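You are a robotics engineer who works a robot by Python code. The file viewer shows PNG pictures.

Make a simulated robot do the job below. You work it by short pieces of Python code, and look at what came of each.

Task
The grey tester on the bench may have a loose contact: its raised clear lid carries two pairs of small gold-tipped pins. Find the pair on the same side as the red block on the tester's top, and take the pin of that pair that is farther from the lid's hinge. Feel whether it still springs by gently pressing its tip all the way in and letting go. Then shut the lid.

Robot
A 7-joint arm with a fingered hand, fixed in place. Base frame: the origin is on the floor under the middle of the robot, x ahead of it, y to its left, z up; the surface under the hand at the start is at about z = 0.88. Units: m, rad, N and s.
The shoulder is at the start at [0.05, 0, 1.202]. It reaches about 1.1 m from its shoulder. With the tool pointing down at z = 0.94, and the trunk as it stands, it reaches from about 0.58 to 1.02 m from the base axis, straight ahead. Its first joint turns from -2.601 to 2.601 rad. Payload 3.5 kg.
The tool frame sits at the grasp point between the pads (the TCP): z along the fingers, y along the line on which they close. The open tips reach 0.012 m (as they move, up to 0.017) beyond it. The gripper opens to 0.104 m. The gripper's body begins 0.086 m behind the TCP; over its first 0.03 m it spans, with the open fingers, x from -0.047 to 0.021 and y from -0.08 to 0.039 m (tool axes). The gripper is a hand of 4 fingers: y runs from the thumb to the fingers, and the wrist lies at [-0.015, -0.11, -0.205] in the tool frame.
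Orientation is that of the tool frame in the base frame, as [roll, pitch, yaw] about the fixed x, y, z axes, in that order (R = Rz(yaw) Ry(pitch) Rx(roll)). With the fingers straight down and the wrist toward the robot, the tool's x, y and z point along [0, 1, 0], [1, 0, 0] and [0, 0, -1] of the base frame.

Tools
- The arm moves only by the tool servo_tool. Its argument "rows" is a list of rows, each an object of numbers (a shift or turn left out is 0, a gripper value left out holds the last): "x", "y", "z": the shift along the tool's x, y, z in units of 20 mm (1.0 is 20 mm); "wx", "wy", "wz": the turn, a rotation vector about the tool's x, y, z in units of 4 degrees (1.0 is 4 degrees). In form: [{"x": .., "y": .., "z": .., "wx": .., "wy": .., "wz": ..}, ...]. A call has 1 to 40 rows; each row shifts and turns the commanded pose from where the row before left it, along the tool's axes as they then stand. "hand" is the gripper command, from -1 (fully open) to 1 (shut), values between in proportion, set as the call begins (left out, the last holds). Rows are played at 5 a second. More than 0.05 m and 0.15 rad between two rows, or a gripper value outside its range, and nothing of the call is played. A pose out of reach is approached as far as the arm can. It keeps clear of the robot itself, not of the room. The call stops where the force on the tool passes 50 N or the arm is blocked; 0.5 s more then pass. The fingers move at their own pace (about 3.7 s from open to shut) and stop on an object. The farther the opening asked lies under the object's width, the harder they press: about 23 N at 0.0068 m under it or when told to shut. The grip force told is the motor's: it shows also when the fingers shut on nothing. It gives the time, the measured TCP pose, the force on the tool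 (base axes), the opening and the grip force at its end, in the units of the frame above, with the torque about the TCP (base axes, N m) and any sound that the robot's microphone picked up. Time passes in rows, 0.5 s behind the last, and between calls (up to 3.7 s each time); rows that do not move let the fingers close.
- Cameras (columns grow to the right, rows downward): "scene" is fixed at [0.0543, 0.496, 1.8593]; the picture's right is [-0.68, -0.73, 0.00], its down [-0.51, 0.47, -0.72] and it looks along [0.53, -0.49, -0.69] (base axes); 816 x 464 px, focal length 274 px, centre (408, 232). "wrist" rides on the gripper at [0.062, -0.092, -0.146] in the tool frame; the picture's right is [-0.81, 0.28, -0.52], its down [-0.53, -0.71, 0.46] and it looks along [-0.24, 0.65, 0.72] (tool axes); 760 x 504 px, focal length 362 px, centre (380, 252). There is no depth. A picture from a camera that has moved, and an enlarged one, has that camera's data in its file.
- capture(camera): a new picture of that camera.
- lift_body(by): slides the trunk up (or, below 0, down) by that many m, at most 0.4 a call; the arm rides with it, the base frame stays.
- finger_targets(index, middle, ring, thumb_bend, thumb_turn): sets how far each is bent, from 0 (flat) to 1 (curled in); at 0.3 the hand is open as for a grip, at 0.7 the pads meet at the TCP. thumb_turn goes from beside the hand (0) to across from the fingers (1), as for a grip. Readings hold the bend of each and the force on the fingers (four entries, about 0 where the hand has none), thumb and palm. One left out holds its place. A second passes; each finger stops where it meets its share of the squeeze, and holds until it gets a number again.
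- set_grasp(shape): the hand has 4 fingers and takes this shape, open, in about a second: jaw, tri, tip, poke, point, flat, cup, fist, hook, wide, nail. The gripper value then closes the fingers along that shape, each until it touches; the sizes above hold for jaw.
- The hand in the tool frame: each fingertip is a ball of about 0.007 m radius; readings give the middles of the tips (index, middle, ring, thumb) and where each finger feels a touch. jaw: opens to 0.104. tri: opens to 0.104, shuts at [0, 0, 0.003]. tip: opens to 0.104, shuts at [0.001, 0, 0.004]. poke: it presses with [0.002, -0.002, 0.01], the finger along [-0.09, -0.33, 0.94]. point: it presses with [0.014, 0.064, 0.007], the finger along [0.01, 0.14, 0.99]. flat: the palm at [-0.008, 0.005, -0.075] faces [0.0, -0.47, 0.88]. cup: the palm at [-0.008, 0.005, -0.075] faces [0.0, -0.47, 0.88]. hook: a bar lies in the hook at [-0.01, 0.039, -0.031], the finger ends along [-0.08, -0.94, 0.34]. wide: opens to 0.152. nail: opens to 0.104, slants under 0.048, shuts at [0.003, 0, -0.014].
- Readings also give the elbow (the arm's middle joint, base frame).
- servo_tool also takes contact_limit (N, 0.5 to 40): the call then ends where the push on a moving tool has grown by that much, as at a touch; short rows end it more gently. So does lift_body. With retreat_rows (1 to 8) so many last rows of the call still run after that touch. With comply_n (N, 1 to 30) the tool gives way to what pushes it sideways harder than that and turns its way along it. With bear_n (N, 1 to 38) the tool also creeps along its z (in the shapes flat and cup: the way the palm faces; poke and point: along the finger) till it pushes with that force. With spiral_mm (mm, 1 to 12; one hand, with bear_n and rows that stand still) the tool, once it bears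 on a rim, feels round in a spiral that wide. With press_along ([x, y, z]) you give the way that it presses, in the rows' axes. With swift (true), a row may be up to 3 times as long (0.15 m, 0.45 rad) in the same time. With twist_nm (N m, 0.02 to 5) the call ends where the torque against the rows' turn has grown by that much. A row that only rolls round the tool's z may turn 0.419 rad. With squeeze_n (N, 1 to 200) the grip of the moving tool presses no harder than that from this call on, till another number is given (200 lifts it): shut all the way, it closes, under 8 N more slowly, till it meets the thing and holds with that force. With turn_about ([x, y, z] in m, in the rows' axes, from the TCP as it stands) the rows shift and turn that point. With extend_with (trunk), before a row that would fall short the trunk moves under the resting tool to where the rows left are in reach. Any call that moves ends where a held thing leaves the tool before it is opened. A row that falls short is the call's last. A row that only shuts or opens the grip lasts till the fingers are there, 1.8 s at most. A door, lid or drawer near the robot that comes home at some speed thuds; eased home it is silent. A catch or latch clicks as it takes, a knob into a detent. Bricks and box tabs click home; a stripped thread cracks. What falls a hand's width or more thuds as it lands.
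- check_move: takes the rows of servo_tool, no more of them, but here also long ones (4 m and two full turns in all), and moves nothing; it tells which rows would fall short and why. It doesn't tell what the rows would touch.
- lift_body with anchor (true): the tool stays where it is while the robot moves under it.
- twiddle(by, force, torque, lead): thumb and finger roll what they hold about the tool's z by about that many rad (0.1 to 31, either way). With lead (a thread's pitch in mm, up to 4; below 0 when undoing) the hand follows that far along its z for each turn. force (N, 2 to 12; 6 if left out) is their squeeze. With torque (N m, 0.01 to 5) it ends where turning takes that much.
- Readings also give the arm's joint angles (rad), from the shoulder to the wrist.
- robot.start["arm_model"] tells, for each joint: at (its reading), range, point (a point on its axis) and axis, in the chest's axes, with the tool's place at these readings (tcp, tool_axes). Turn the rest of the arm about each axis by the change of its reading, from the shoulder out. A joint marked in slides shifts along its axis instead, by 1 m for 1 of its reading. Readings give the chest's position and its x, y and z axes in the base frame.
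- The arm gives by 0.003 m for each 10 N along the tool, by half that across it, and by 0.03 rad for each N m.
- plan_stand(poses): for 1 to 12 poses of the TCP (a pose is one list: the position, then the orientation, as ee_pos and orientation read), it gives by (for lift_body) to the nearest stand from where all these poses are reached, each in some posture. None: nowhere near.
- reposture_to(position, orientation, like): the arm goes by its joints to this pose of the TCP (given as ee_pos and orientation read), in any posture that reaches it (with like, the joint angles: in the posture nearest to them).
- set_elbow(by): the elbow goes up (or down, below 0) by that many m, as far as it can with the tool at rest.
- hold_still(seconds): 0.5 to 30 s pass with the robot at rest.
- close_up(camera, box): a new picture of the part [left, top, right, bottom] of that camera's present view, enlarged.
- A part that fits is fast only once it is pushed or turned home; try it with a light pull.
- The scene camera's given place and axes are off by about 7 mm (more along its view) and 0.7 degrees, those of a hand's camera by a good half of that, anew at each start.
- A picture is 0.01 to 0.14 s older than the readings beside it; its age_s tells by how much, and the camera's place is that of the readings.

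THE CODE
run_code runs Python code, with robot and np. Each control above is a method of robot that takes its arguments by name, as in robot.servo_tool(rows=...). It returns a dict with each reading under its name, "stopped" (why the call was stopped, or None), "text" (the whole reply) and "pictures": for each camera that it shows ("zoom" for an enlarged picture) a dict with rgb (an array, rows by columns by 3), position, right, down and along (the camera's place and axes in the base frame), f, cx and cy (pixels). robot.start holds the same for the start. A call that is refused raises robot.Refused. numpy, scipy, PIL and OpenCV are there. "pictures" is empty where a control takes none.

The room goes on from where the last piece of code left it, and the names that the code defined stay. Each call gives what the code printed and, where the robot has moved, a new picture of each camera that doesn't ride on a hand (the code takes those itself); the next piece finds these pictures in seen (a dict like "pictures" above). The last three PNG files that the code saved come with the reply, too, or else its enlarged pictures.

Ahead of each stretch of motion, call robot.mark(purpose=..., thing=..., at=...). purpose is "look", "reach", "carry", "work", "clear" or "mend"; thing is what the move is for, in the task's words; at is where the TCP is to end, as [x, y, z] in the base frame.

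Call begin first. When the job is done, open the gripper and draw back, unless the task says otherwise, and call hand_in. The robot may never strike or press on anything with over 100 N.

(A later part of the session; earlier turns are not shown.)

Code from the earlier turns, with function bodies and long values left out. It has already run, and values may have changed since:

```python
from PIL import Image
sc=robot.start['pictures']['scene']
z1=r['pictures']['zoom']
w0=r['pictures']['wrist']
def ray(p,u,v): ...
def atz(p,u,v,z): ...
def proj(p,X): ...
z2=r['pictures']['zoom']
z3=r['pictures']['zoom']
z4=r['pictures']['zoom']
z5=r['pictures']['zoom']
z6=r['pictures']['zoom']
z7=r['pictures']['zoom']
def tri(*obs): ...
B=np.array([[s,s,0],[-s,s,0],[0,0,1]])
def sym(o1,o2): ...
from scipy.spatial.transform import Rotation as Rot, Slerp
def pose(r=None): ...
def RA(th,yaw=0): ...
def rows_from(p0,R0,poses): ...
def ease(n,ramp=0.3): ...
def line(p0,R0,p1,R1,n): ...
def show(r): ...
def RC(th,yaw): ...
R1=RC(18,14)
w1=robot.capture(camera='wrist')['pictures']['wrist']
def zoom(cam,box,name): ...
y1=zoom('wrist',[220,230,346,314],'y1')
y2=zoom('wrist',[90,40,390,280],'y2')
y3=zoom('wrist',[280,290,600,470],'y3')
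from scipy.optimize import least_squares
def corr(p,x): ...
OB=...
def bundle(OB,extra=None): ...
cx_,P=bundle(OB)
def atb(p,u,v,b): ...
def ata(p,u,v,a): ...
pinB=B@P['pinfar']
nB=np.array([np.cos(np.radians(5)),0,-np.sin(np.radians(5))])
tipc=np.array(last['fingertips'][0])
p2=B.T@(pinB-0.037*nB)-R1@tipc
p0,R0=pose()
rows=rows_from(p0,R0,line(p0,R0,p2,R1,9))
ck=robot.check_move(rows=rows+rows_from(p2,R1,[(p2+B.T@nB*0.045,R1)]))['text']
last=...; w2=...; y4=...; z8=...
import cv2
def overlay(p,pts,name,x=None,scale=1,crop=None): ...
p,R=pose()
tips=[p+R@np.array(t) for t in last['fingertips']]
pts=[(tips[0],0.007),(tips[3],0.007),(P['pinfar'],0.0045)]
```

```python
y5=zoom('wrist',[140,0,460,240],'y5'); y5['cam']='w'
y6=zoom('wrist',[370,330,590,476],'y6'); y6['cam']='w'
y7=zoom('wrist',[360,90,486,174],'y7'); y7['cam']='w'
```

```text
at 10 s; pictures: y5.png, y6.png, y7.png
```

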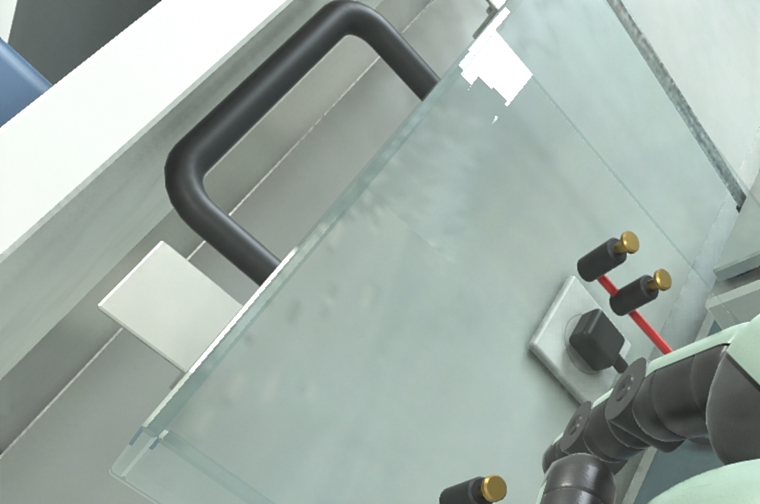

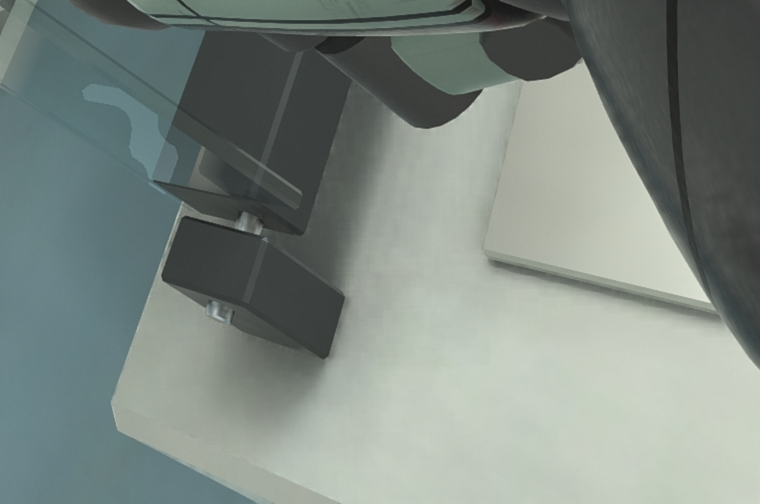

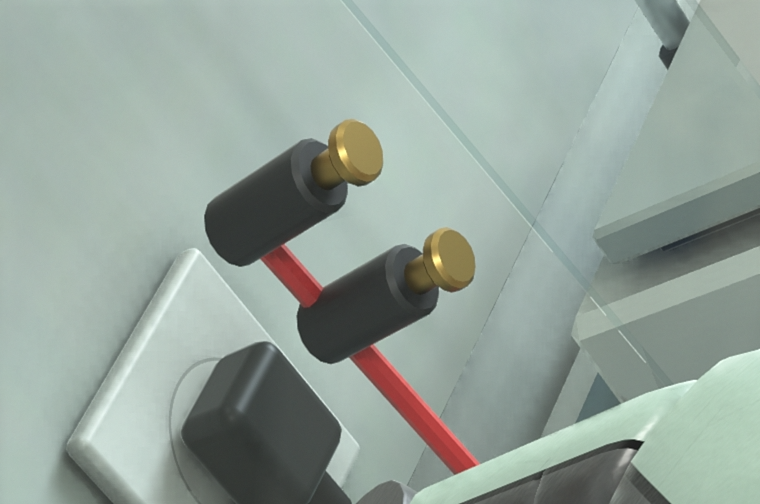

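```python
OB['pinfar'].append((y4,254,254)); OB['pinfarR'].append((y7,360,150)); OB['pinnearR'].append((y7,454,257))
OB['pinbase'].append((y4,149,287)); OB['hingeL'].append((y6,218,318)); OB['plBL'].append((y6,484,250)); OB['knob'].append((w2,656,21))
OB['tab1']=[(y2,134,357),(y5,99,305)]; OB['tab2']=[(y2,181,308),(y5,161,241)]
OB['hL']=[(y2,208,245),(y5,184,172)]; OB['hR']=[(y2,346,104),(y5,346,17)]
OB['BL']=[(y3,114,372),(y6,112,403)]
OB['lipL']=[(z2,141,342),(y5,142,428)]
OB['idx']=[(z8,297.7,188.3),(y4,425,193)]
OB['thb']=[(z8,337.3,260.7),(y4,468,245)]
names=list(OB)
def extra(x):
    i=names.index('idx'); j=names.index('thb')
    return np.concatenate([(x[12+3*i:15+3*i]-tips[0])/0.0005,(x[12+3*j:15+3*j]-tips[3])/0.001])
cx_,P=bundle(OB,extra)
print(B@(P['pinfar']-tips[0]), B@(P['pinfar']-P['idx']))
```

```text
dish [ 0.7794 -0.6718  0.8878] sd [0.0034 0.0063 0.0099] [[0.4, -0.1], [-0.2, -0.4]]
stamp [ 0.6839 -0.824   0.9359] sd [0.0034 0.0106 0.0119] [[0.8, -0.3], [-0.6, -0.6]]
knob [ 0.7045 -0.4053  0.9218] sd [0.0018 0.0024 0.0037] [[0.2, 0.0], [-0.2, -0.1], [0.7, -0.2], [-0.6, 0.1]]
gtop [ 0.8599 -0.3901  1.363 ] sd [0.0032 0.002  0.0039] [[1.1, 0.5], [0.0, -0.8]]
gbot [ 0.8648 -0.3937  1.2927] sd [0.0027 0.0021 0.004 ] [[0.2, 0.1], [-0.0, -0.2]]
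pinfar [0.8025 0.1633 1.1484] sd [0.0017 0.0013 0.0013] [[-1.3, -0.2], [-0.1, 3.2], [0.4, -1.6]]
pinnear [0.8002 0.163  1.1278] sd [0.0019 0.0013 0.0013] [[0.4, -0.9], [-0.3, 0.4]]
pinfarR [0.8023 0.0361 1.1475] sd [0.0018 0.0018 0.0016] [[-1.2, 0.8], [1.4, 0.8], [-0.6, -1.2]]
pinnearR [0.8004 0.0358 1.1265] sd [0.0017 0.0017 0.0016] [[0.4, 0.3], [0.8, 0.6], [-1.0, -0.7]]
pinbase [0.8309 0.1632 1.1456] sd [0.0018 0.0013 0.0013] [[0.2, -0.9], [0.0, 2.3], [-0.2, -0.9]]
plBL [0.7523 0.2103 0.9909] sd [0.0019 0.0014 0.0021] [[0.1, 0.8], [0.1, 0.4], [-0.1, -0.5]]
plFL [0.5928 0.209  0.9897] sd [0.0054 0.0033 0.0155] [[1.4, -2.0], [-0.4, 0.4]]
hingeL [0.7949 0.244  1.0151] sd [0.0021 0.0013 0.0021] [[-0.1, 2.3], [-0.1, 3.2], [0.2, -1.9]]
wire [0.8125 0.1605 1.0264] sd [0.0025 0.0015 0.0022] [[0.1, -0.2], [-0.0, 0.1]]
lipL [0.7887 0.2211 1.2405] sd [0.0019 0.0014 0.0011] [[-1.4, 10.6], [0.4, -0.5]]
lipR [ 0.7917 -0.02    1.2382] sd [0.0018 0.0019 0.0017] [[-1.0, 0.6], [0.3, -0.2]]
FR [ 0.5237 -0.0669  0.9907] sd [0.0017 0.0029 0.0036] [[-1.7, -0.2], [0.6, 0.1]]
tab1 [0.808  0.1971 1.2627] sd [0.0034 0.0018 0.0011] [[0.5, 0.3], [-0.3, -0.2]]
tab2 [0.8047 0.1752 1.2626] sd [0.003  0.0018 0.0011] [[0.3, 0.2], [-0.2, -0.1]]
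hL [0.8245 0.1437 1.2705] sd [0.0031 0.002  0.0012] [[-0.4, -0.2], [0.3, 0.2]]
hR [0.8295 0.0517 1.2699] sd [0.0027 0.0025 0.0014] [[0.2, 0.2], [-0.2, -0.1]]
BL [0.8421 0.2672 0.9836] sd [0.0029 0.0014 0.0029] [[-0.1, 0.3], [0.0, -0.2]]
idx [0.7573 0.169  1.1577] sd [0.0005 0.0005 0.0005] [[-0.5, -1.4], [-0.4, 0.1]]
thb [0.7265 0.1923 1.1713] sd [0.0009 0.0007 0.0009] [[1.2, -5.4], [-0.3, 0.9]]
[-0.0098 -0.0039 -0.0189  0.0008  0.0071  0.004  -0.0007 -0.0039  0.0087
 -0.0124  0.0084 -0.004 ]
[ 0.0449 -0.0056 -0.0094] [ 0.0452 -0.0056 -0.0093]
at 10 s; pictures: none, as the robot has not moved
```

```python
pinB=B@P['pinfar']
nB=np.array([np.cos(np.radians(5.5)),0,-np.sin(np.radians(5.5))])
p3=B.T@(pinB-0.017*nB)-R1@tipc
p0,R0=pose()
robot.mark(purpose='reach',thing='pin farther from the hinge, of the pair on the red block side',at=p3.tolist())
last=robot.servo_tool(rows=rows_from(p0,R0,line(p0,R0,p3,R1,5))); show(last); r3=last
y8=zoom('wrist',[315,180,441,264],'y8'); y8['cam']='w'
z9=zoom('scene',[200,380,336,457],'z9'); z9['cam']='s'
p,R=pose(); tips3=[p+R@np.array(t) for t in last['fingertips']]; print(B@tips3[0])
pts=[(tips3[0],0.007),(tips3[3],0.007),(P['pinfar'],0.0045)]
overlay(z9,pts,'o1',scale=3,crop=(100,120,420,360)); overlay(y8,pts,'o2')
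```

```text
t 11.1 stop None tcpB [0.7674 0.2251 1.1405] F_B [-0.1414  0.5657  0.3   ] ff [0.1, 0.0, 0.0, 0.0, 0.0, 0.1]
[0.7863 0.1638 1.1499]
o1 [235.855  174.1805]
o1 [273.3165 244.8409]
o1 [196.2612 172.5837]
o2 [421.544  258.4304]
o2 [472.5943 347.9026]
o2 [324.9883 286.1569]
at 11 s; pictures: scene, z9.png, o1.png, o2.png
```

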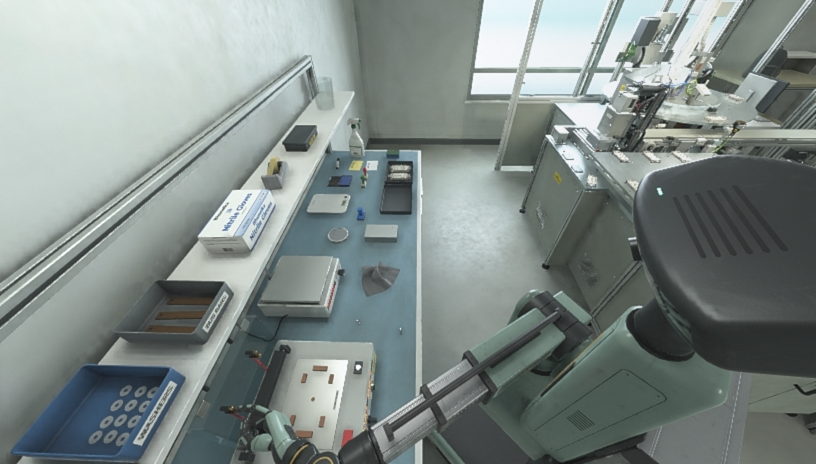

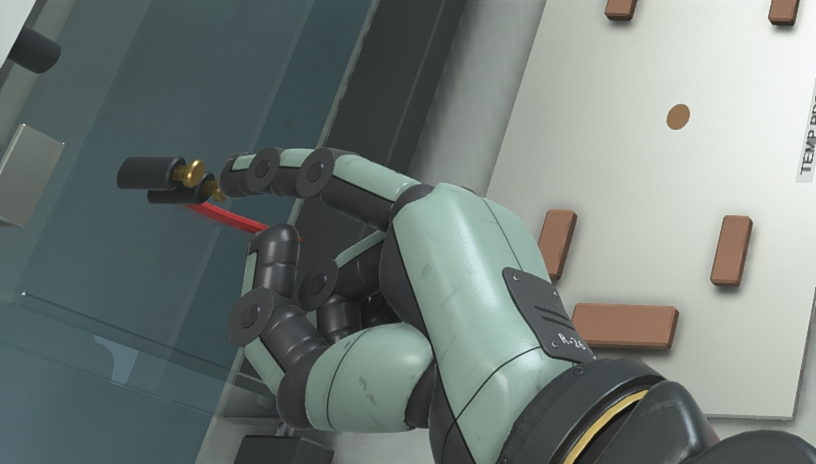

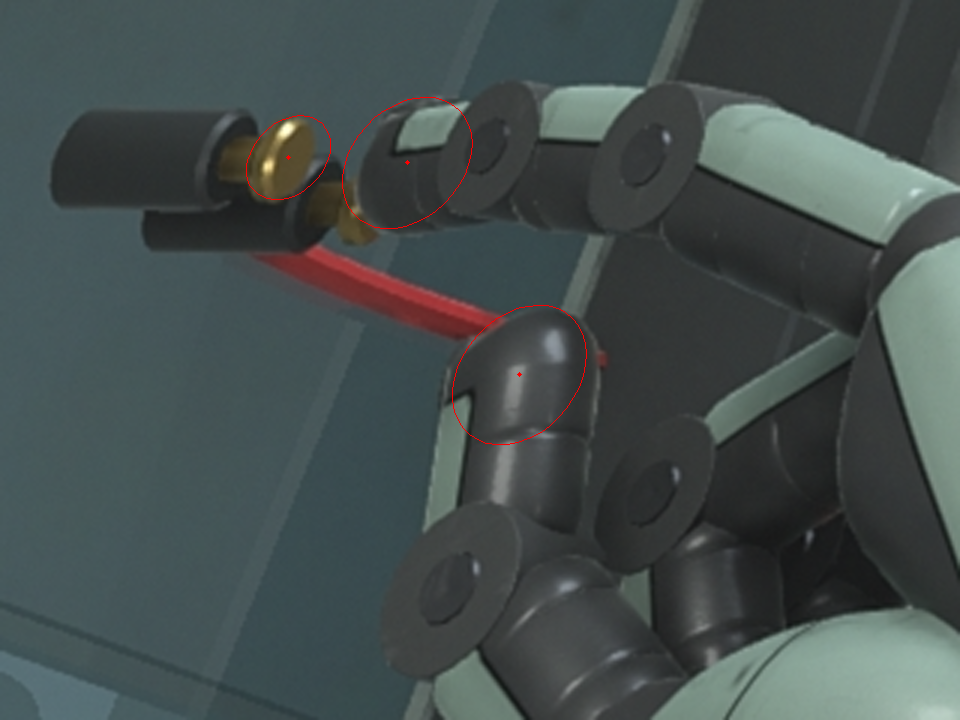

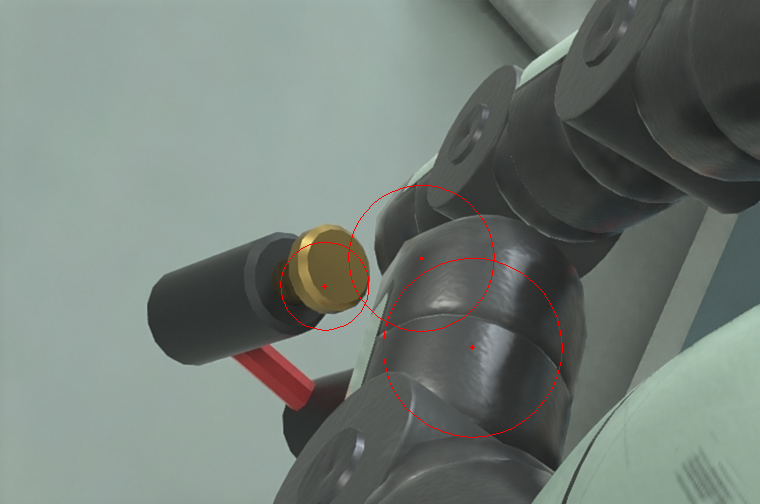

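```python
def steps(dirB,mm):
    p,R=pose(); d=R.T@B.T@np.array(dirB)
    return [dict(x=float(d[0]*m/20),y=float(d[1]*m/20),z=float(d[2]*m/20)) for m in mm]
p,R=pose()
robot.mark(purpose='work',thing='pin farther from the hinge: press its tip all the way in',at=(p+B.T@nB*0.018).tolist())
last=robot.servo_tool(rows=steps(nB,[2,2.5,2.5,2,1.5,1,1,0.8,0.7,0,0,0,0]),contact_limit=4); show(last); print(last['text'])
y9=zoom('wrist',[315,180,441,264],'y9'); y9['cam']='w'
z10=zoom('scene',[200,380,336,457],'z10'); z10['cam']='s'
overlay(z10,[],'o1',scale=4,crop=(100,130,330,270))
```

```text
t 13.9 stop None tcpB [0.7812 0.2246 1.1381] F_B [-0.7071 -0.5657 -0.5   ] ff [2.0, 0.1, 0.1, 0.0, 0.0, 0.0]
time: 13.9
ee_pos: [0.3936, 0.7112, 1.1381]
orientation: [-2.895, -1.256, 0.781]
ft_force: [-0.1, -0.9, -0.5]
mean force: [-0.23, -1.57, -0.13]
moment: [0.0, 0.03, -0.11]
width: 0.0
finger_force: 0.1
shape: point
bend: [0.28, 1.0, 1.0, 0.98, 0.88]
finger forces: [2.0, 0.1, 0.1, 0.0, 0.0, 0.0]
fingertips: [[0.0149, 0.0631, -0.0002], [-0.01, -0.0067, -0.0581], [-0.0248, -0.0092, -0.0619], [0.0168, 0.0317, -0.026]]
touch: [[0.0164, 0.0669, 0.0052], -, -, -]
joint angles: [-1.326, 1.56, 0.106, 0.106, -1.23, -0.988, 2.833]
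elbow: [0.1741, 0.4986, 1.1974]
joints allow a turn about the tool's z of: [0.698, -1.571]
trunk travel left (down, up): [-0.687, 0.023]
chest position: [-0.0014, 0.0018, 1.1998]
chest axes: [[1.0, 0.0, 0.0008], [0.0, 1.0, -0.0012], [-0.0008, 0.0012, 1.0]]
at 14 s; pictures: scene, y9.png, z10.png, o1.png
```

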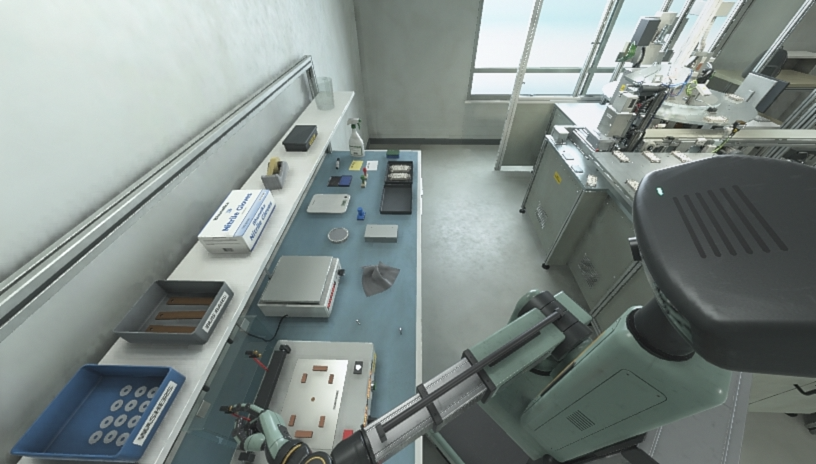

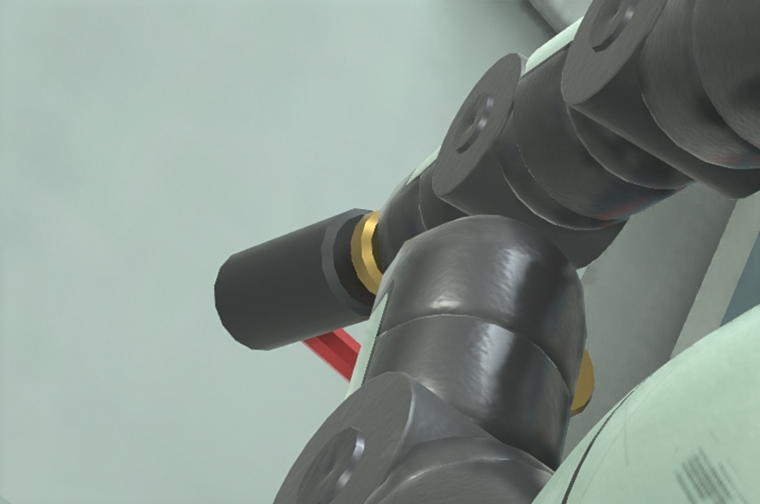

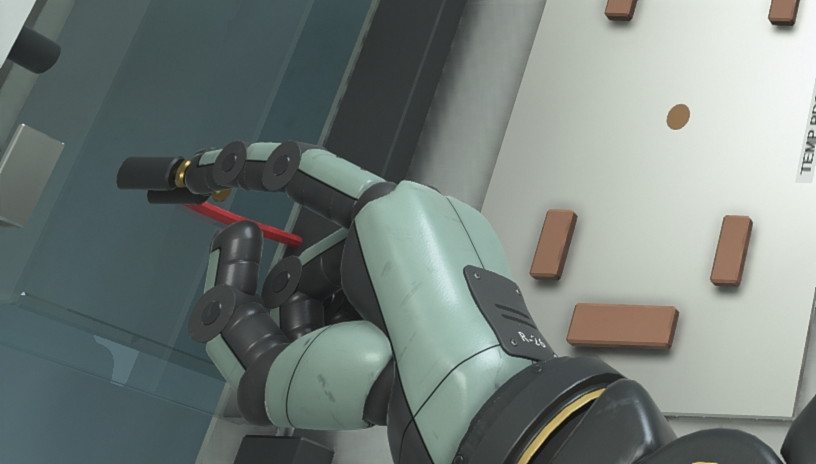

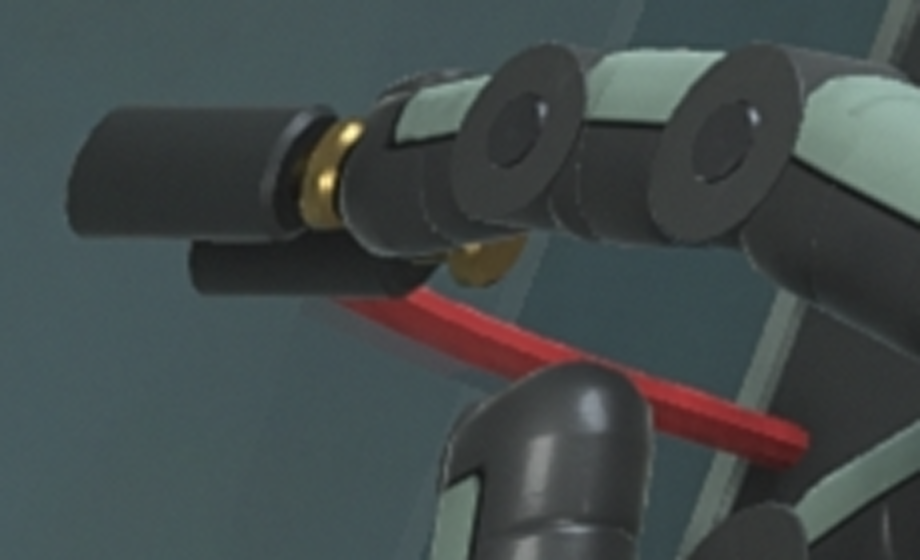

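```python
for i in range(4):
    last=robot.servo_tool(rows=steps(nB,[0.4,0.4]),contact_limit=3); show(last); print(last['fingertips'][0],last.get('touch'))
    if last['finger forces'][0]>3.6: break
z11=zoom('scene',[200,380,336,457],'z11'); z11['cam']='s'
y10=zoom('wrist',[315,180,441,264],'y10'); y10['cam']='w'
overlay(z11,[],'o1',scale=4,crop=(100,130,330,270))
```

```text
t 14.6 stop None tcpB [0.7825 0.2242 1.1392] F_B [-1.4849 -1.7678 -0.2   ] ff [2.8, 0.0, 0.0, 0.0, 0.0, 0.0]
[0.0149, 0.0631, -0.0002] [[0.0163, 0.067, 0.0058], None, None, None]
t 15.3 stop None tcpB [0.7823 0.2245 1.1395] F_B [-1.2021 -1.4849  0.    ] ff [2.9, 0.0, 0.1, 0.0, 0.0, 0.0]
[0.0149, 0.0631, -0.0002] [[0.0157, 0.0674, 0.0046], None, None, None]
t 16.0 stop None tcpB [0.7836 0.2236 1.1387] F_B [-2.0506 -0.9192 -0.9   ] ff [2.9, 0.0, 0.1, 0.0, 0.0, 0.0]
[0.0141, 0.0624, -0.0002] [[0.0168, 0.0649, 0.0064], None, None, None]
t 16.7 stop None tcpB [0.7847 0.2235 1.1393] F_B [-2.4749 -1.2021  0.2   ] ff [3.5, 0.0, 0.1, 0.0, 0.0, 0.0]
[0.0139, 0.0627, -0.001] [[0.0164, 0.0665, 0.0046], None, None, None]
at 17 s; pictures: scene, z11.png, y10.png, o1.png
```

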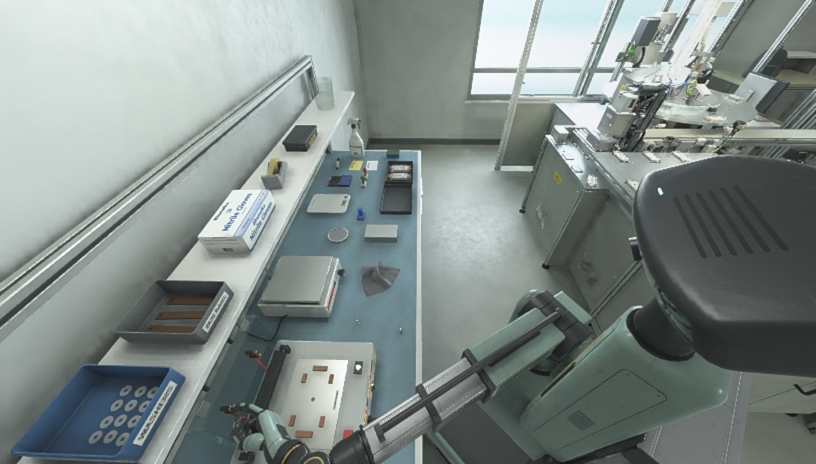

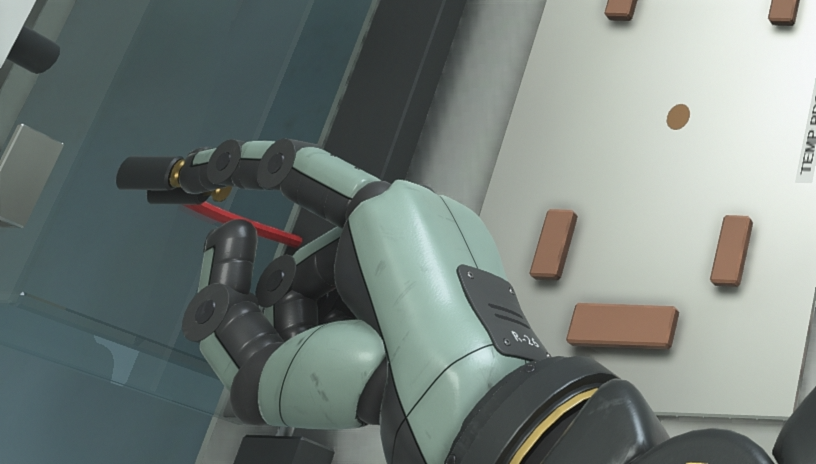

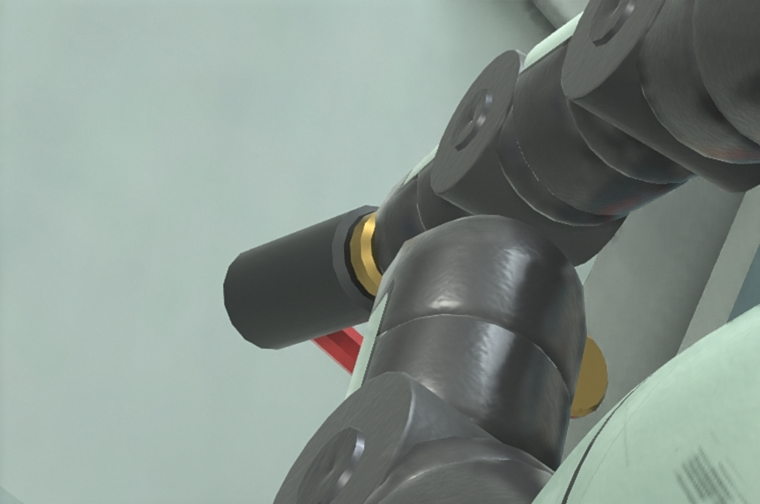

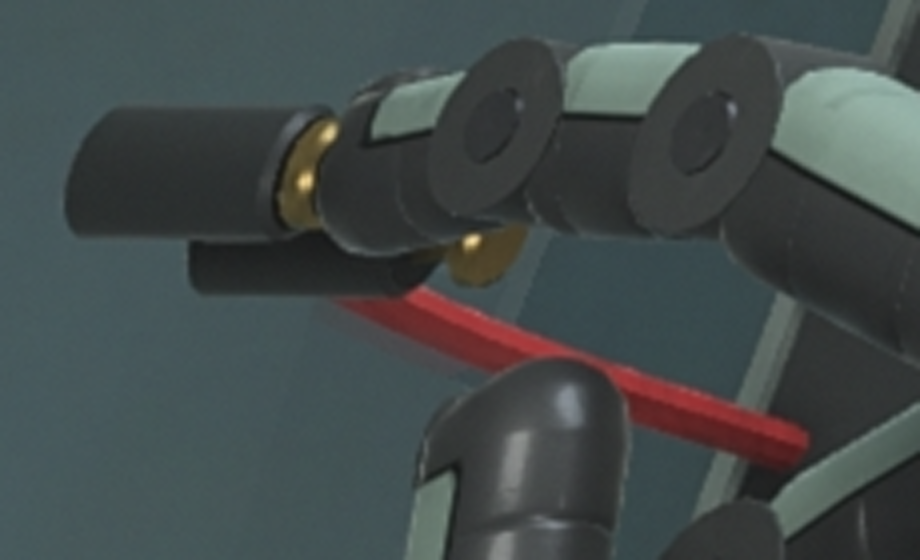

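```python
last=robot.servo_tool(rows=steps(nB,[0.5,0.5]),contact_limit=3); show(last); print(last['fingertips'][0],last.get('touch'))
z12=zoom('scene',[200,380,336,457],'z12'); z12['cam']='s'
y11=zoom('wrist',[315,180,441,264],'y11'); y11['cam']='w'
ims=[cv2.resize(z['rgb'][145:205,105:245],None,fx=5,fy=5,interpolation=cv2.INTER_CUBIC) for z in (z9,z11,z12)]
im2=[cv2.resize(z['rgb'][200:350,200:420],None,fx=2,fy=2,interpolation=cv2.INTER_CUBIC) for z in (y8,y10,y11)]
Image.fromarray(np.hstack([np.vstack(ims),np.vstack(im2)])).save('o1.png')
```

```text
t 17.3 stop None tcpB [0.7851 0.2237 1.1394] F_B [-2.7577 -1.7678  0.    ] ff [5.1, 0.0, 0.1, 0.0, 0.0, 0.1]
[0.014, 0.0626, 0.0] [[0.0147, 0.0645, 0.0053], None, None, None]
at 17 s; pictures: scene, z12.png, y11.png, o1.png
```

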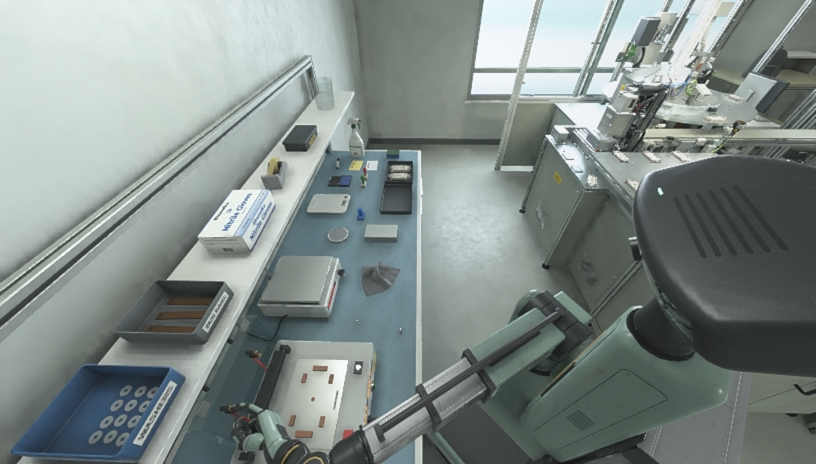

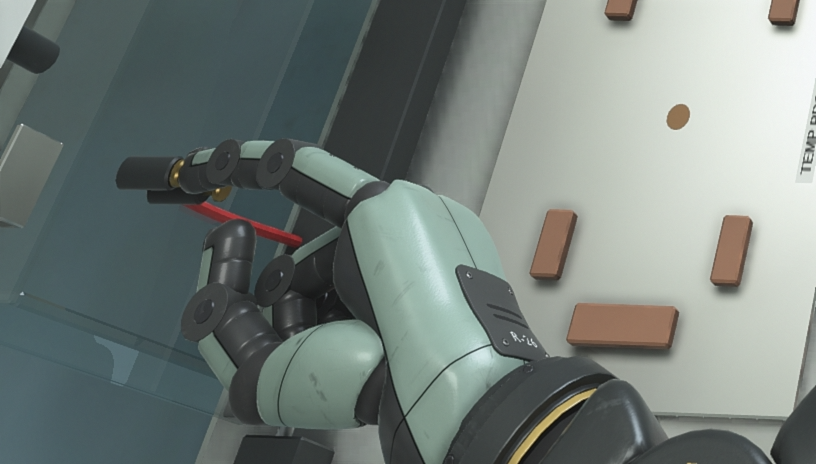

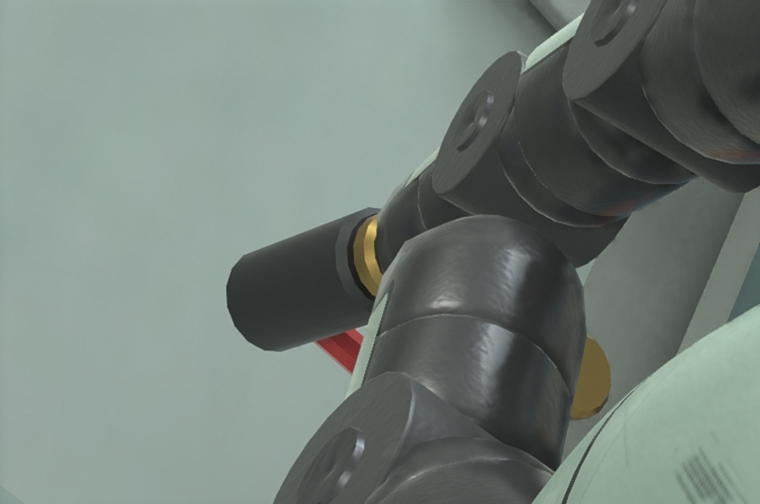

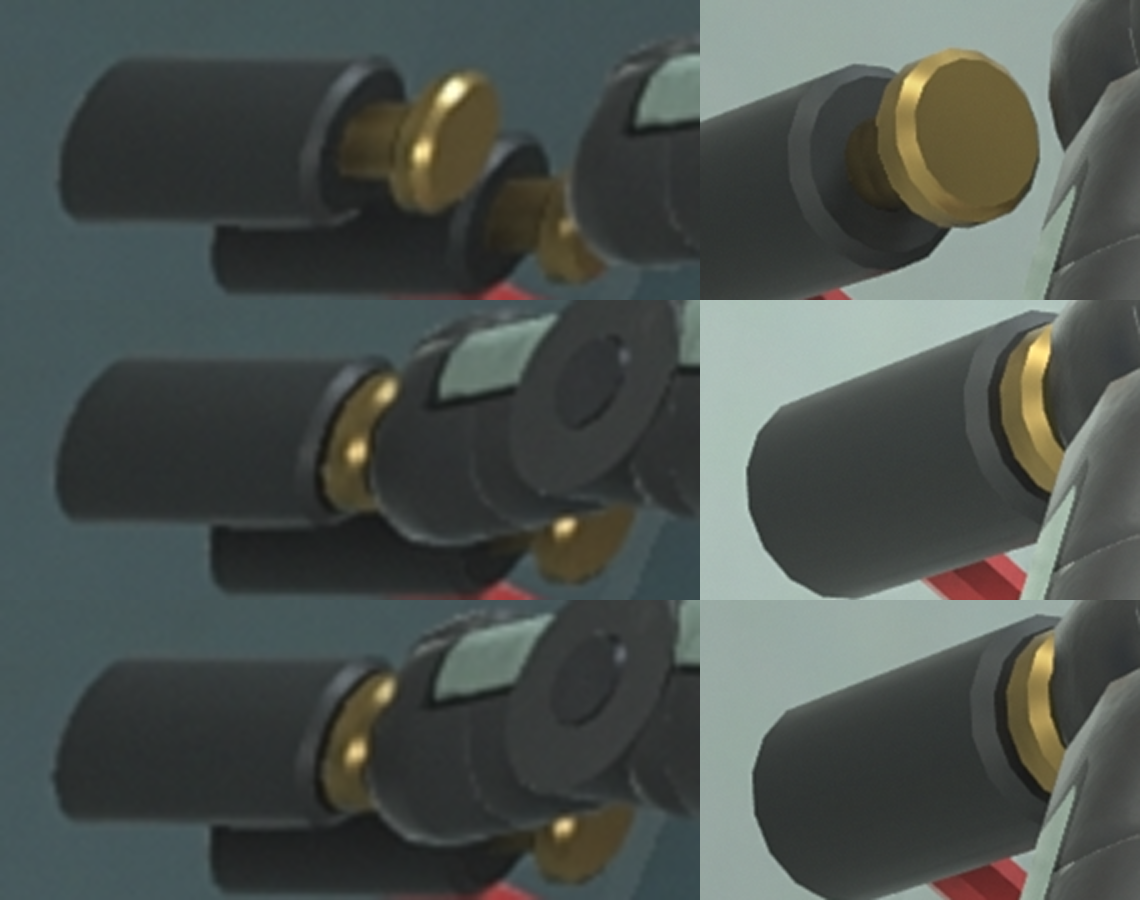

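```python
p,R=pose()
robot.mark(purpose='clear',thing='pin farther from the hinge: let go',at=(p-B.T@nB*0.05).tolist())
last=robot.servo_tool(rows=steps(-nB,[1.5,2.5,3,4,7,10,11,8,3])); show(last)
z13=zoom('scene',[200,380,336,457],'z13'); z13['cam']='s'
def shift(za,zb,box):
    a=cv2.cvtColor(za['rgb'],cv2.COLOR_RGB2GRAY).astype(np.float32)[box[1]:box[3],box[0]:box[2]]
    b=cv2.cvtColor(zb['rgb'],cv2.COLOR_RGB2GRAY).astype(np.float32)[box[1]:box[3],box[0]:box[2]]
    W=np.eye(2,3,dtype=np.float32)
    cc,W=cv2.findTransformECC(a,b,W,cv2.MOTION_TRANSLATION,(3,200,1e-6),None,3)
    return np.round(W[:,2],2)
for n,z in [('9',z9),('10',z10),('11',z11),('12',z12),('13',z13)]:
    print(n,'sleeve',shift(z8,z,(108,148,150,192)),'tab',shift(z8,z,(18,120,72,190)),'post',shift(z8,z,(36,40,68,80)),'ref',shift(z8,z,(655,95,700,140)))
print('head',shift(z8,z13,(178,155,208,190)))
```

```text
t 19.6 stop None tcpB [0.7366 0.2231 1.1438] F_B [ 0.4243 -0.2828  0.    ] ff [0.1, 0.1, 0.0, 0.0, 0.0, 0.1]
9 sleeve [ 0.02 -0.02] tab [ 0.06 -0.05] post [-0.03 -0.02] ref [0. 0.]
10 sleeve [-0.15  0.02] tab [-0.44 -0.04] post [-0.5   0.13] ref [0.01 0.  ]
11 sleeve [-0.66  0.03] tab [-1.32  0.01] post [-1.22  0.14] ref [-0.   -0.01]
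12 sleeve [-0.78  0.06] tab [-1.6   0.06] post [-1.52  0.18] ref [-0.   -0.01]
13 sleeve [-1.86  0.06] tab [-3.9  -0.42] post [-3.45  0.08] ref [ 0.   -0.01]
head [-1.96  0.07]
at 20 s; pictures: scene, z13.png
```

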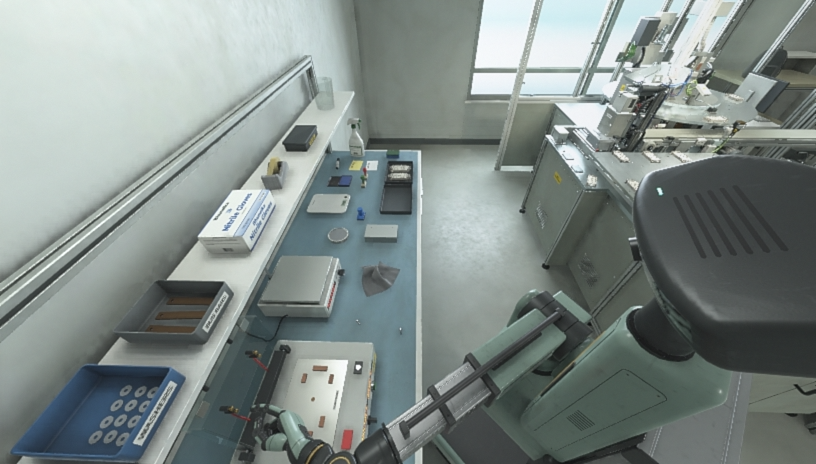

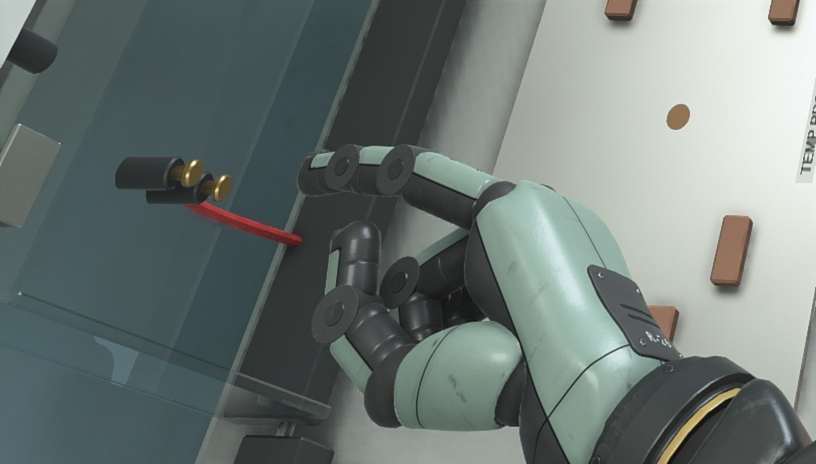

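```python
from scipy.interpolate import CubicSpline, PchipInterpolator
from scipy.spatial.transform import RotationSpline
am=robot.start['arm_model']
def fk(q):
    p=np.array(am['tcp']); R=np.array(am['tool_axes']).T
    for i in range(6,-1,-1):
        ax=np.array(am['axis'][i]); d=q[i]-am['at'][i]
        if am['slides'][i]: p=p+ax*d
        else:
            M=Rot.from_rotvec(ax*d).as_matrix(); c=np.array(am['point'][i]); p=c+M@(p-c); R=M@R
    return p+np.array(last['chest position']),R
def ik(p,R,q0):
    ex=lambda x:[x[0],x[1],x[2],x[2],x[3],x[4],x[5]]
    def f(x):
        pp,RR=fk(ex(x)); return np.concatenate([pp-p,0.3*Rot.from_matrix(RR@R.T).as_rotvec()])
    return np.array(ex(least_squares(f,[q0[i] for i in (0,1,2,4,5,6)]).x))
print(fk(last['joint angles'])[0],pose()[0])
H=np.array([0.795,0,1.015])
def lidf(phi):
    f=np.radians(phi); return np.array([-np.cos(f),0,np.sin(f)]),np.array([np.sin(f),0,np.cos(f)])
eb=np.array([0,1.,0])
def lidp(phi,u,w,b):
    U,W=lidf(phi); return H+u*U+w*W+b*eb
def Rlid(phi,psi,chi=0):
    U,W=lidf(phi); s_,c_=np.sin(np.radians(psi)),np.cos(np.radians(psi))
    z=c_*W+s_*eb; y=s_*W-c_*eb
    return B.T@Rot.from_rotvec(W*np.radians(chi)).as_matrix()@np.array([U,y,z]).T
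phi0=95.9
p0,R0=pose(); tipc=np.array(last['fingertips'][0]); t0=B@(p0+R0@tipc); print(t0,tipc)
Rin=Rlid(phi0,105,3)
wp=[t0,[0.742,0.09,1.17],[0.742,0.01,1.19],[0.765,-0.055,1.202],[0.82,-0.068,1.204],lidp(phi0,0.195,0.046,-0.052)]
Rs=[R0,RC(30,38),RC(33,65),RC(24,88),RC(12,101),Rin]
def spline_path(wp,Rs,ts,n,ramp=0.2):
    cs=CubicSpline(ts,np.array(wp),bc_type='natural'); rs=RotationSpline(ts,Rot.from_matrix(Rs))
    out=[]
    for u in ease(n,ramp)*ts[-1]:
        R=rs(u).as_matrix(); out.append((B.T@cs(u)-R@tipc,R))
    return out
def report(path,q,k=2):
    for i,(p,R) in enumerate(path):
        q2=ik(p,R,q)
        if i%k==0 or i==len(path)-1:
            print(i,'tip',np.round(B@(p+R@tipc),3),'thb',np.round(B@(p+R@[0.015,0.003,-0.022]),3),'wr',np.round(B@(p+R@[-0.015,-0.11,-0.205]),3),'cam',np.round(B@(p+R@[0.062,-0.092,-0.146]),3),'q',np.round(q2[[0,1,2,4,5,6]],2),'dq',round(np.abs(q2-q).max(),2))
        q=q2
    return q
pathA=spline_path(wp,Rs,[0,1.1,2.1,2.9,3.5,4.0],26)
q=report(pathA,np.array(last['joint angles']))
def arcpose(phi,w=0.034):
    s_=(phi0-phi)/phi0
    R=Rlid(phi,105+50*s_,3-40*s_)
    return B.T@lidp(phi,0.195,w,-0.007)-R@tipc,R
pathB=[arcpose(f) for f in np.linspace(phi0,0,13)]
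q=report(pathB,q,1)
print(robot.check_move(rows=rows_from(p0,R0,pathA+pathB))['text'])
```

```text
[0.362  0.6776 1.1431] [0.3631 0.6786 1.1438]
[0.7552 0.1623 1.1524] [0.014  0.0626 0.    ]
0 tip [0.755 0.161 1.153] thb [0.721 0.213 1.165] wr [0.516 0.276 1.202] cam [0.599 0.274 1.255] q [-1.36  1.57  0.09 -1.22 -1.01  2.82] dq 0.02
2 tip [0.752 0.148 1.156] thb [0.715 0.197 1.171] wr [0.508 0.245 1.217] cam [0.593 0.247 1.268] q [-1.32  1.6   0.07 -1.11 -0.93  2.72] dq 0.07
4 tip [0.747 0.127 1.161] thb [0.706 0.171 1.181] wr [0.499 0.192 1.243] cam [0.586 0.201 1.287] q [-1.24  1.65  0.06 -0.88 -0.82  2.49] dq 0.13
6 tip [0.743 0.103 1.167] thb [0.699 0.14  1.192] wr [0.495 0.132 1.268] cam [0.584 0.15  1.308] q [-1.13  1.71  0.05 -0.54 -0.74  2.16] dq 0.18
8 tip [0.741 0.077 1.173] thb [0.693 0.106 1.204] wr [0.497 0.066 1.288] cam [0.585 0.092 1.325] q [-1.    1.75  0.04 -0.13 -0.74  1.78] dq 0.21
10 tip [0.74  0.049 1.181] thb [0.69  0.069 1.215] wr [ 0.505 -0.006  1.3  ] cam [0.59  0.03  1.337] q [-0.84  1.78  0.04  0.29 -0.8   1.39] dq 0.21
12 tip [0.741 0.019 1.188] thb [0.689 0.027 1.223] wr [ 0.518 -0.082  1.3  ] cam [ 0.597 -0.038  1.341] q [-0.69  1.77  0.05  0.67 -0.93  1.07] dq 0.18
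14 tip [ 0.744 -0.014  1.195] thb [ 0.691 -0.017  1.229] wr [ 0.536 -0.158  1.287] cam [ 0.606 -0.107  1.335] q [-0.54  1.74  0.06  0.97 -1.1   0.8 ] dq 0.14
16 tip [ 0.755 -0.043  1.2  ] thb [ 0.7   -0.058  1.229] wr [ 0.567 -0.226  1.263] cam [ 0.624 -0.17   1.32 ] q [-0.44  1.68  0.08  1.2  -1.27  0.58] dq 0.11
18 tip [ 0.779 -0.063  1.203] thb [ 0.725 -0.088  1.225] wr [ 0.617 -0.276  1.234] cam [ 0.658 -0.216  1.3  ] q [-0.39  1.62  0.12  1.36 -1.41  0.38] dq 0.1
20 tip [ 0.814 -0.069  1.204] thb [ 0.761 -0.101  1.217] wr [ 0.677 -0.301  1.207] cam [ 0.702 -0.239  1.28 ] q [-0.39  1.58  0.15  1.46 -1.51  0.22] dq 0.07
22 tip [ 0.843 -0.061  1.204] thb [ 0.791 -0.096  1.212] wr [ 0.719 -0.3    1.187] cam [ 0.734 -0.24   1.264] q [-0.41  1.55  0.17  1.54 -1.53  0.13] dq 0.04
24 tip [ 0.859 -0.053  1.204] thb [ 0.807 -0.09   1.209] wr [ 0.74  -0.294  1.176] cam [ 0.751 -0.236  1.255] q [-0.43  1.54  0.18  1.58 -1.53  0.09] dq 0.02
25 tip [ 0.861 -0.052  1.204] thb [ 0.809 -0.089  1.209] wr [ 0.743 -0.293  1.174] cam [ 0.754 -0.235  1.254] q [-0.43  1.54  0.18  1.58 -1.54  0.08] dq 0.01
0 tip [ 0.849 -0.007  1.205] thb [ 0.797 -0.044  1.21 ] wr [ 0.732 -0.248  1.176] cam [ 0.742 -0.19   1.255] q [-0.49  1.54  0.16  1.58 -1.48  0.08] dq 0.05
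1 tip [ 0.822 -0.007  1.211] thb [ 0.773 -0.047  1.211] wr [ 0.727 -0.257  1.18 ] cam [ 0.722 -0.195  1.257] q [-0.47  1.54  0.16  1.58 -1.57 -0.06] dq 0.14
2 tip [ 0.794 -0.007  1.213] thb [ 0.748 -0.051  1.209] wr [ 0.72  -0.265  1.187] cam [ 0.701 -0.199  1.258] q [-0.46  1.55  0.16  1.55 -1.65 -0.21] dq 0.14
3 tip [ 0.767 -0.007  1.211] thb [ 0.724 -0.054  1.204] wr [ 0.71  -0.27   1.196] cam [ 0.678 -0.201  1.258] q [-0.45  1.56  0.16  1.51 -1.71 -0.35] dq 0.14
4 tip [ 0.74  -0.007  1.205] thb [ 0.7   -0.056  1.197] wr [ 0.696 -0.273  1.205] cam [ 0.654 -0.2    1.256] q [-0.44  1.58  0.15  1.45 -1.75 -0.49] dq 0.14
5 tip [ 0.714 -0.007  1.196] thb [ 0.677 -0.058  1.187] wr [ 0.678 -0.274  1.213] cam [ 0.627 -0.199  1.253] q [-0.43  1.59  0.14  1.38 -1.78 -0.63] dq 0.14
6 tip [ 0.69  -0.007  1.183] thb [ 0.655 -0.059  1.174] wr [ 0.655 -0.272  1.22 ] cam [ 0.599 -0.195  1.246] q [-0.42  1.6   0.13  1.32 -1.78 -0.77] dq 0.14
7 tip [ 0.667 -0.007  1.166] thb [ 0.634 -0.06   1.159] wr [ 0.629 -0.268  1.223] cam [ 0.57  -0.19   1.236] q [-0.41  1.61  0.12  1.25 -1.75 -0.91] dq 0.14
8 tip [ 0.648 -0.007  1.147] thb [ 0.614 -0.061  1.14 ] wr [ 0.6   -0.262  1.222] cam [ 0.541 -0.182  1.221] q [-0.4   1.61  0.1   1.19 -1.71 -1.04] dq 0.13
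9 tip [ 0.631 -0.007  1.125] thb [ 0.597 -0.061  1.12 ] wr [ 0.569 -0.253  1.216] cam [ 0.513 -0.174  1.202] q [-0.39  1.6   0.09  1.14 -1.64 -1.16] dq 0.13
10 tip [ 0.617 -0.007  1.101] thb [ 0.582 -0.06   1.096] wr [ 0.537 -0.243  1.204] cam [ 0.486 -0.163  1.178] q [-0.39  1.58  0.07  1.1  -1.55 -1.28] dq 0.12
11 tip [ 0.607 -0.007  1.076] thb [ 0.57  -0.059  1.071] wr [ 0.506 -0.232  1.186] cam [ 0.461 -0.152  1.149] q [-0.39  1.54  0.06  1.08 -1.44 -1.4 ] dq 0.12
12 tip [ 0.6   -0.007  1.049] thb [ 0.561 -0.057  1.044] wr [ 0.477 -0.219  1.162] cam [ 0.44  -0.139  1.116] q [-0.39  1.49  0.04  1.09 -1.31 -1.53] dq 0.13
every row is in reach
fingertips at the last pose, as now bent (base frame): [[0.429, 0.42, 1.048], [0.465, 0.337, 1.071], [0.481, 0.335, 1.074], [0.432, 0.38, 1.058]]
at 20 s; pictures: scene
```

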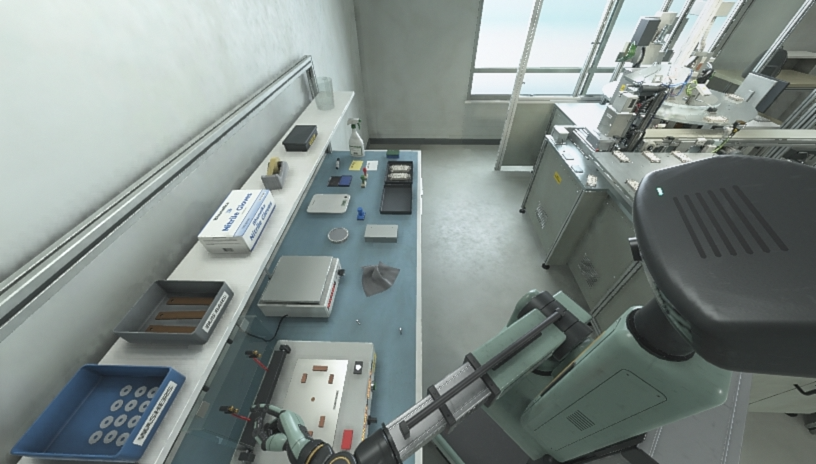

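```python
robot.mark(purpose='reach',thing="tester's lid",at=pathA[-1][0].tolist())
last=robot.servo_tool(rows=rows_from(p0,R0,pathA)); show(last); print(last['joint angles'],last['fingertips'])
p,R=pose(); print(B@(p+R@np.array(last['fingertips'][0])))
w3=robot.capture(camera='wrist')['pictures']['wrist']; w3['cam']='w'
z14=zoom('scene',[200,270,336,360],'z14'); z14['cam']='s'
pts=[(B.T@lidp(phi0,u,w,-0.022),0.002) for u in (0.2225,0.195,0.1) for w in (0.027,-0.0265)]+[(p+R@np.array(last['fingertips'][0]),0.007)]
overlay(w3,pts,'o1'); overlay(z14,pts,'o2')
y12=zoom('wrist',[280,60,580,260],'y12'); y12['cam']='w'
```

```text
t 25.5 stop None tcpB [ 0.7996 -0.0666  1.1972] F_B [ 0.3536 -0.7778 -0.3   ] ff [0.0, 0.0, 0.0, 0.0, 0.0, 0.0]
[-0.436, 1.534, 0.176, 0.176, 1.583, -1.534, 0.075] [[0.014, 0.0626, 0.0], [-0.01, -0.0067, -0.0581], [-0.0248, -0.0092, -0.0619], [0.0168, 0.0317, -0.026]]
[ 0.8612 -0.051   1.206 ]
o1 [320.2062 237.9009]
o1 [274.1263 314.8944]
o1 [357.8023 261.1125]
o1 [317.2426 338.5365]
o1 [474.1755 332.9604]
o1 [449.1192 410.849 ]
o1 [386.4986 220.0456]
o2 [247.7093 233.6381]
o2 [349.4911 230.6304]
o2 [276.3123 261.0335]
o2 [375.5911 258.2864]
o2 [364.5195 345.5165]
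o2 [456.0207 343.5111]
o2 [265.6283 209.1352]
at 26 s; pictures: scene, o1.png, o2.png, y12.png
```

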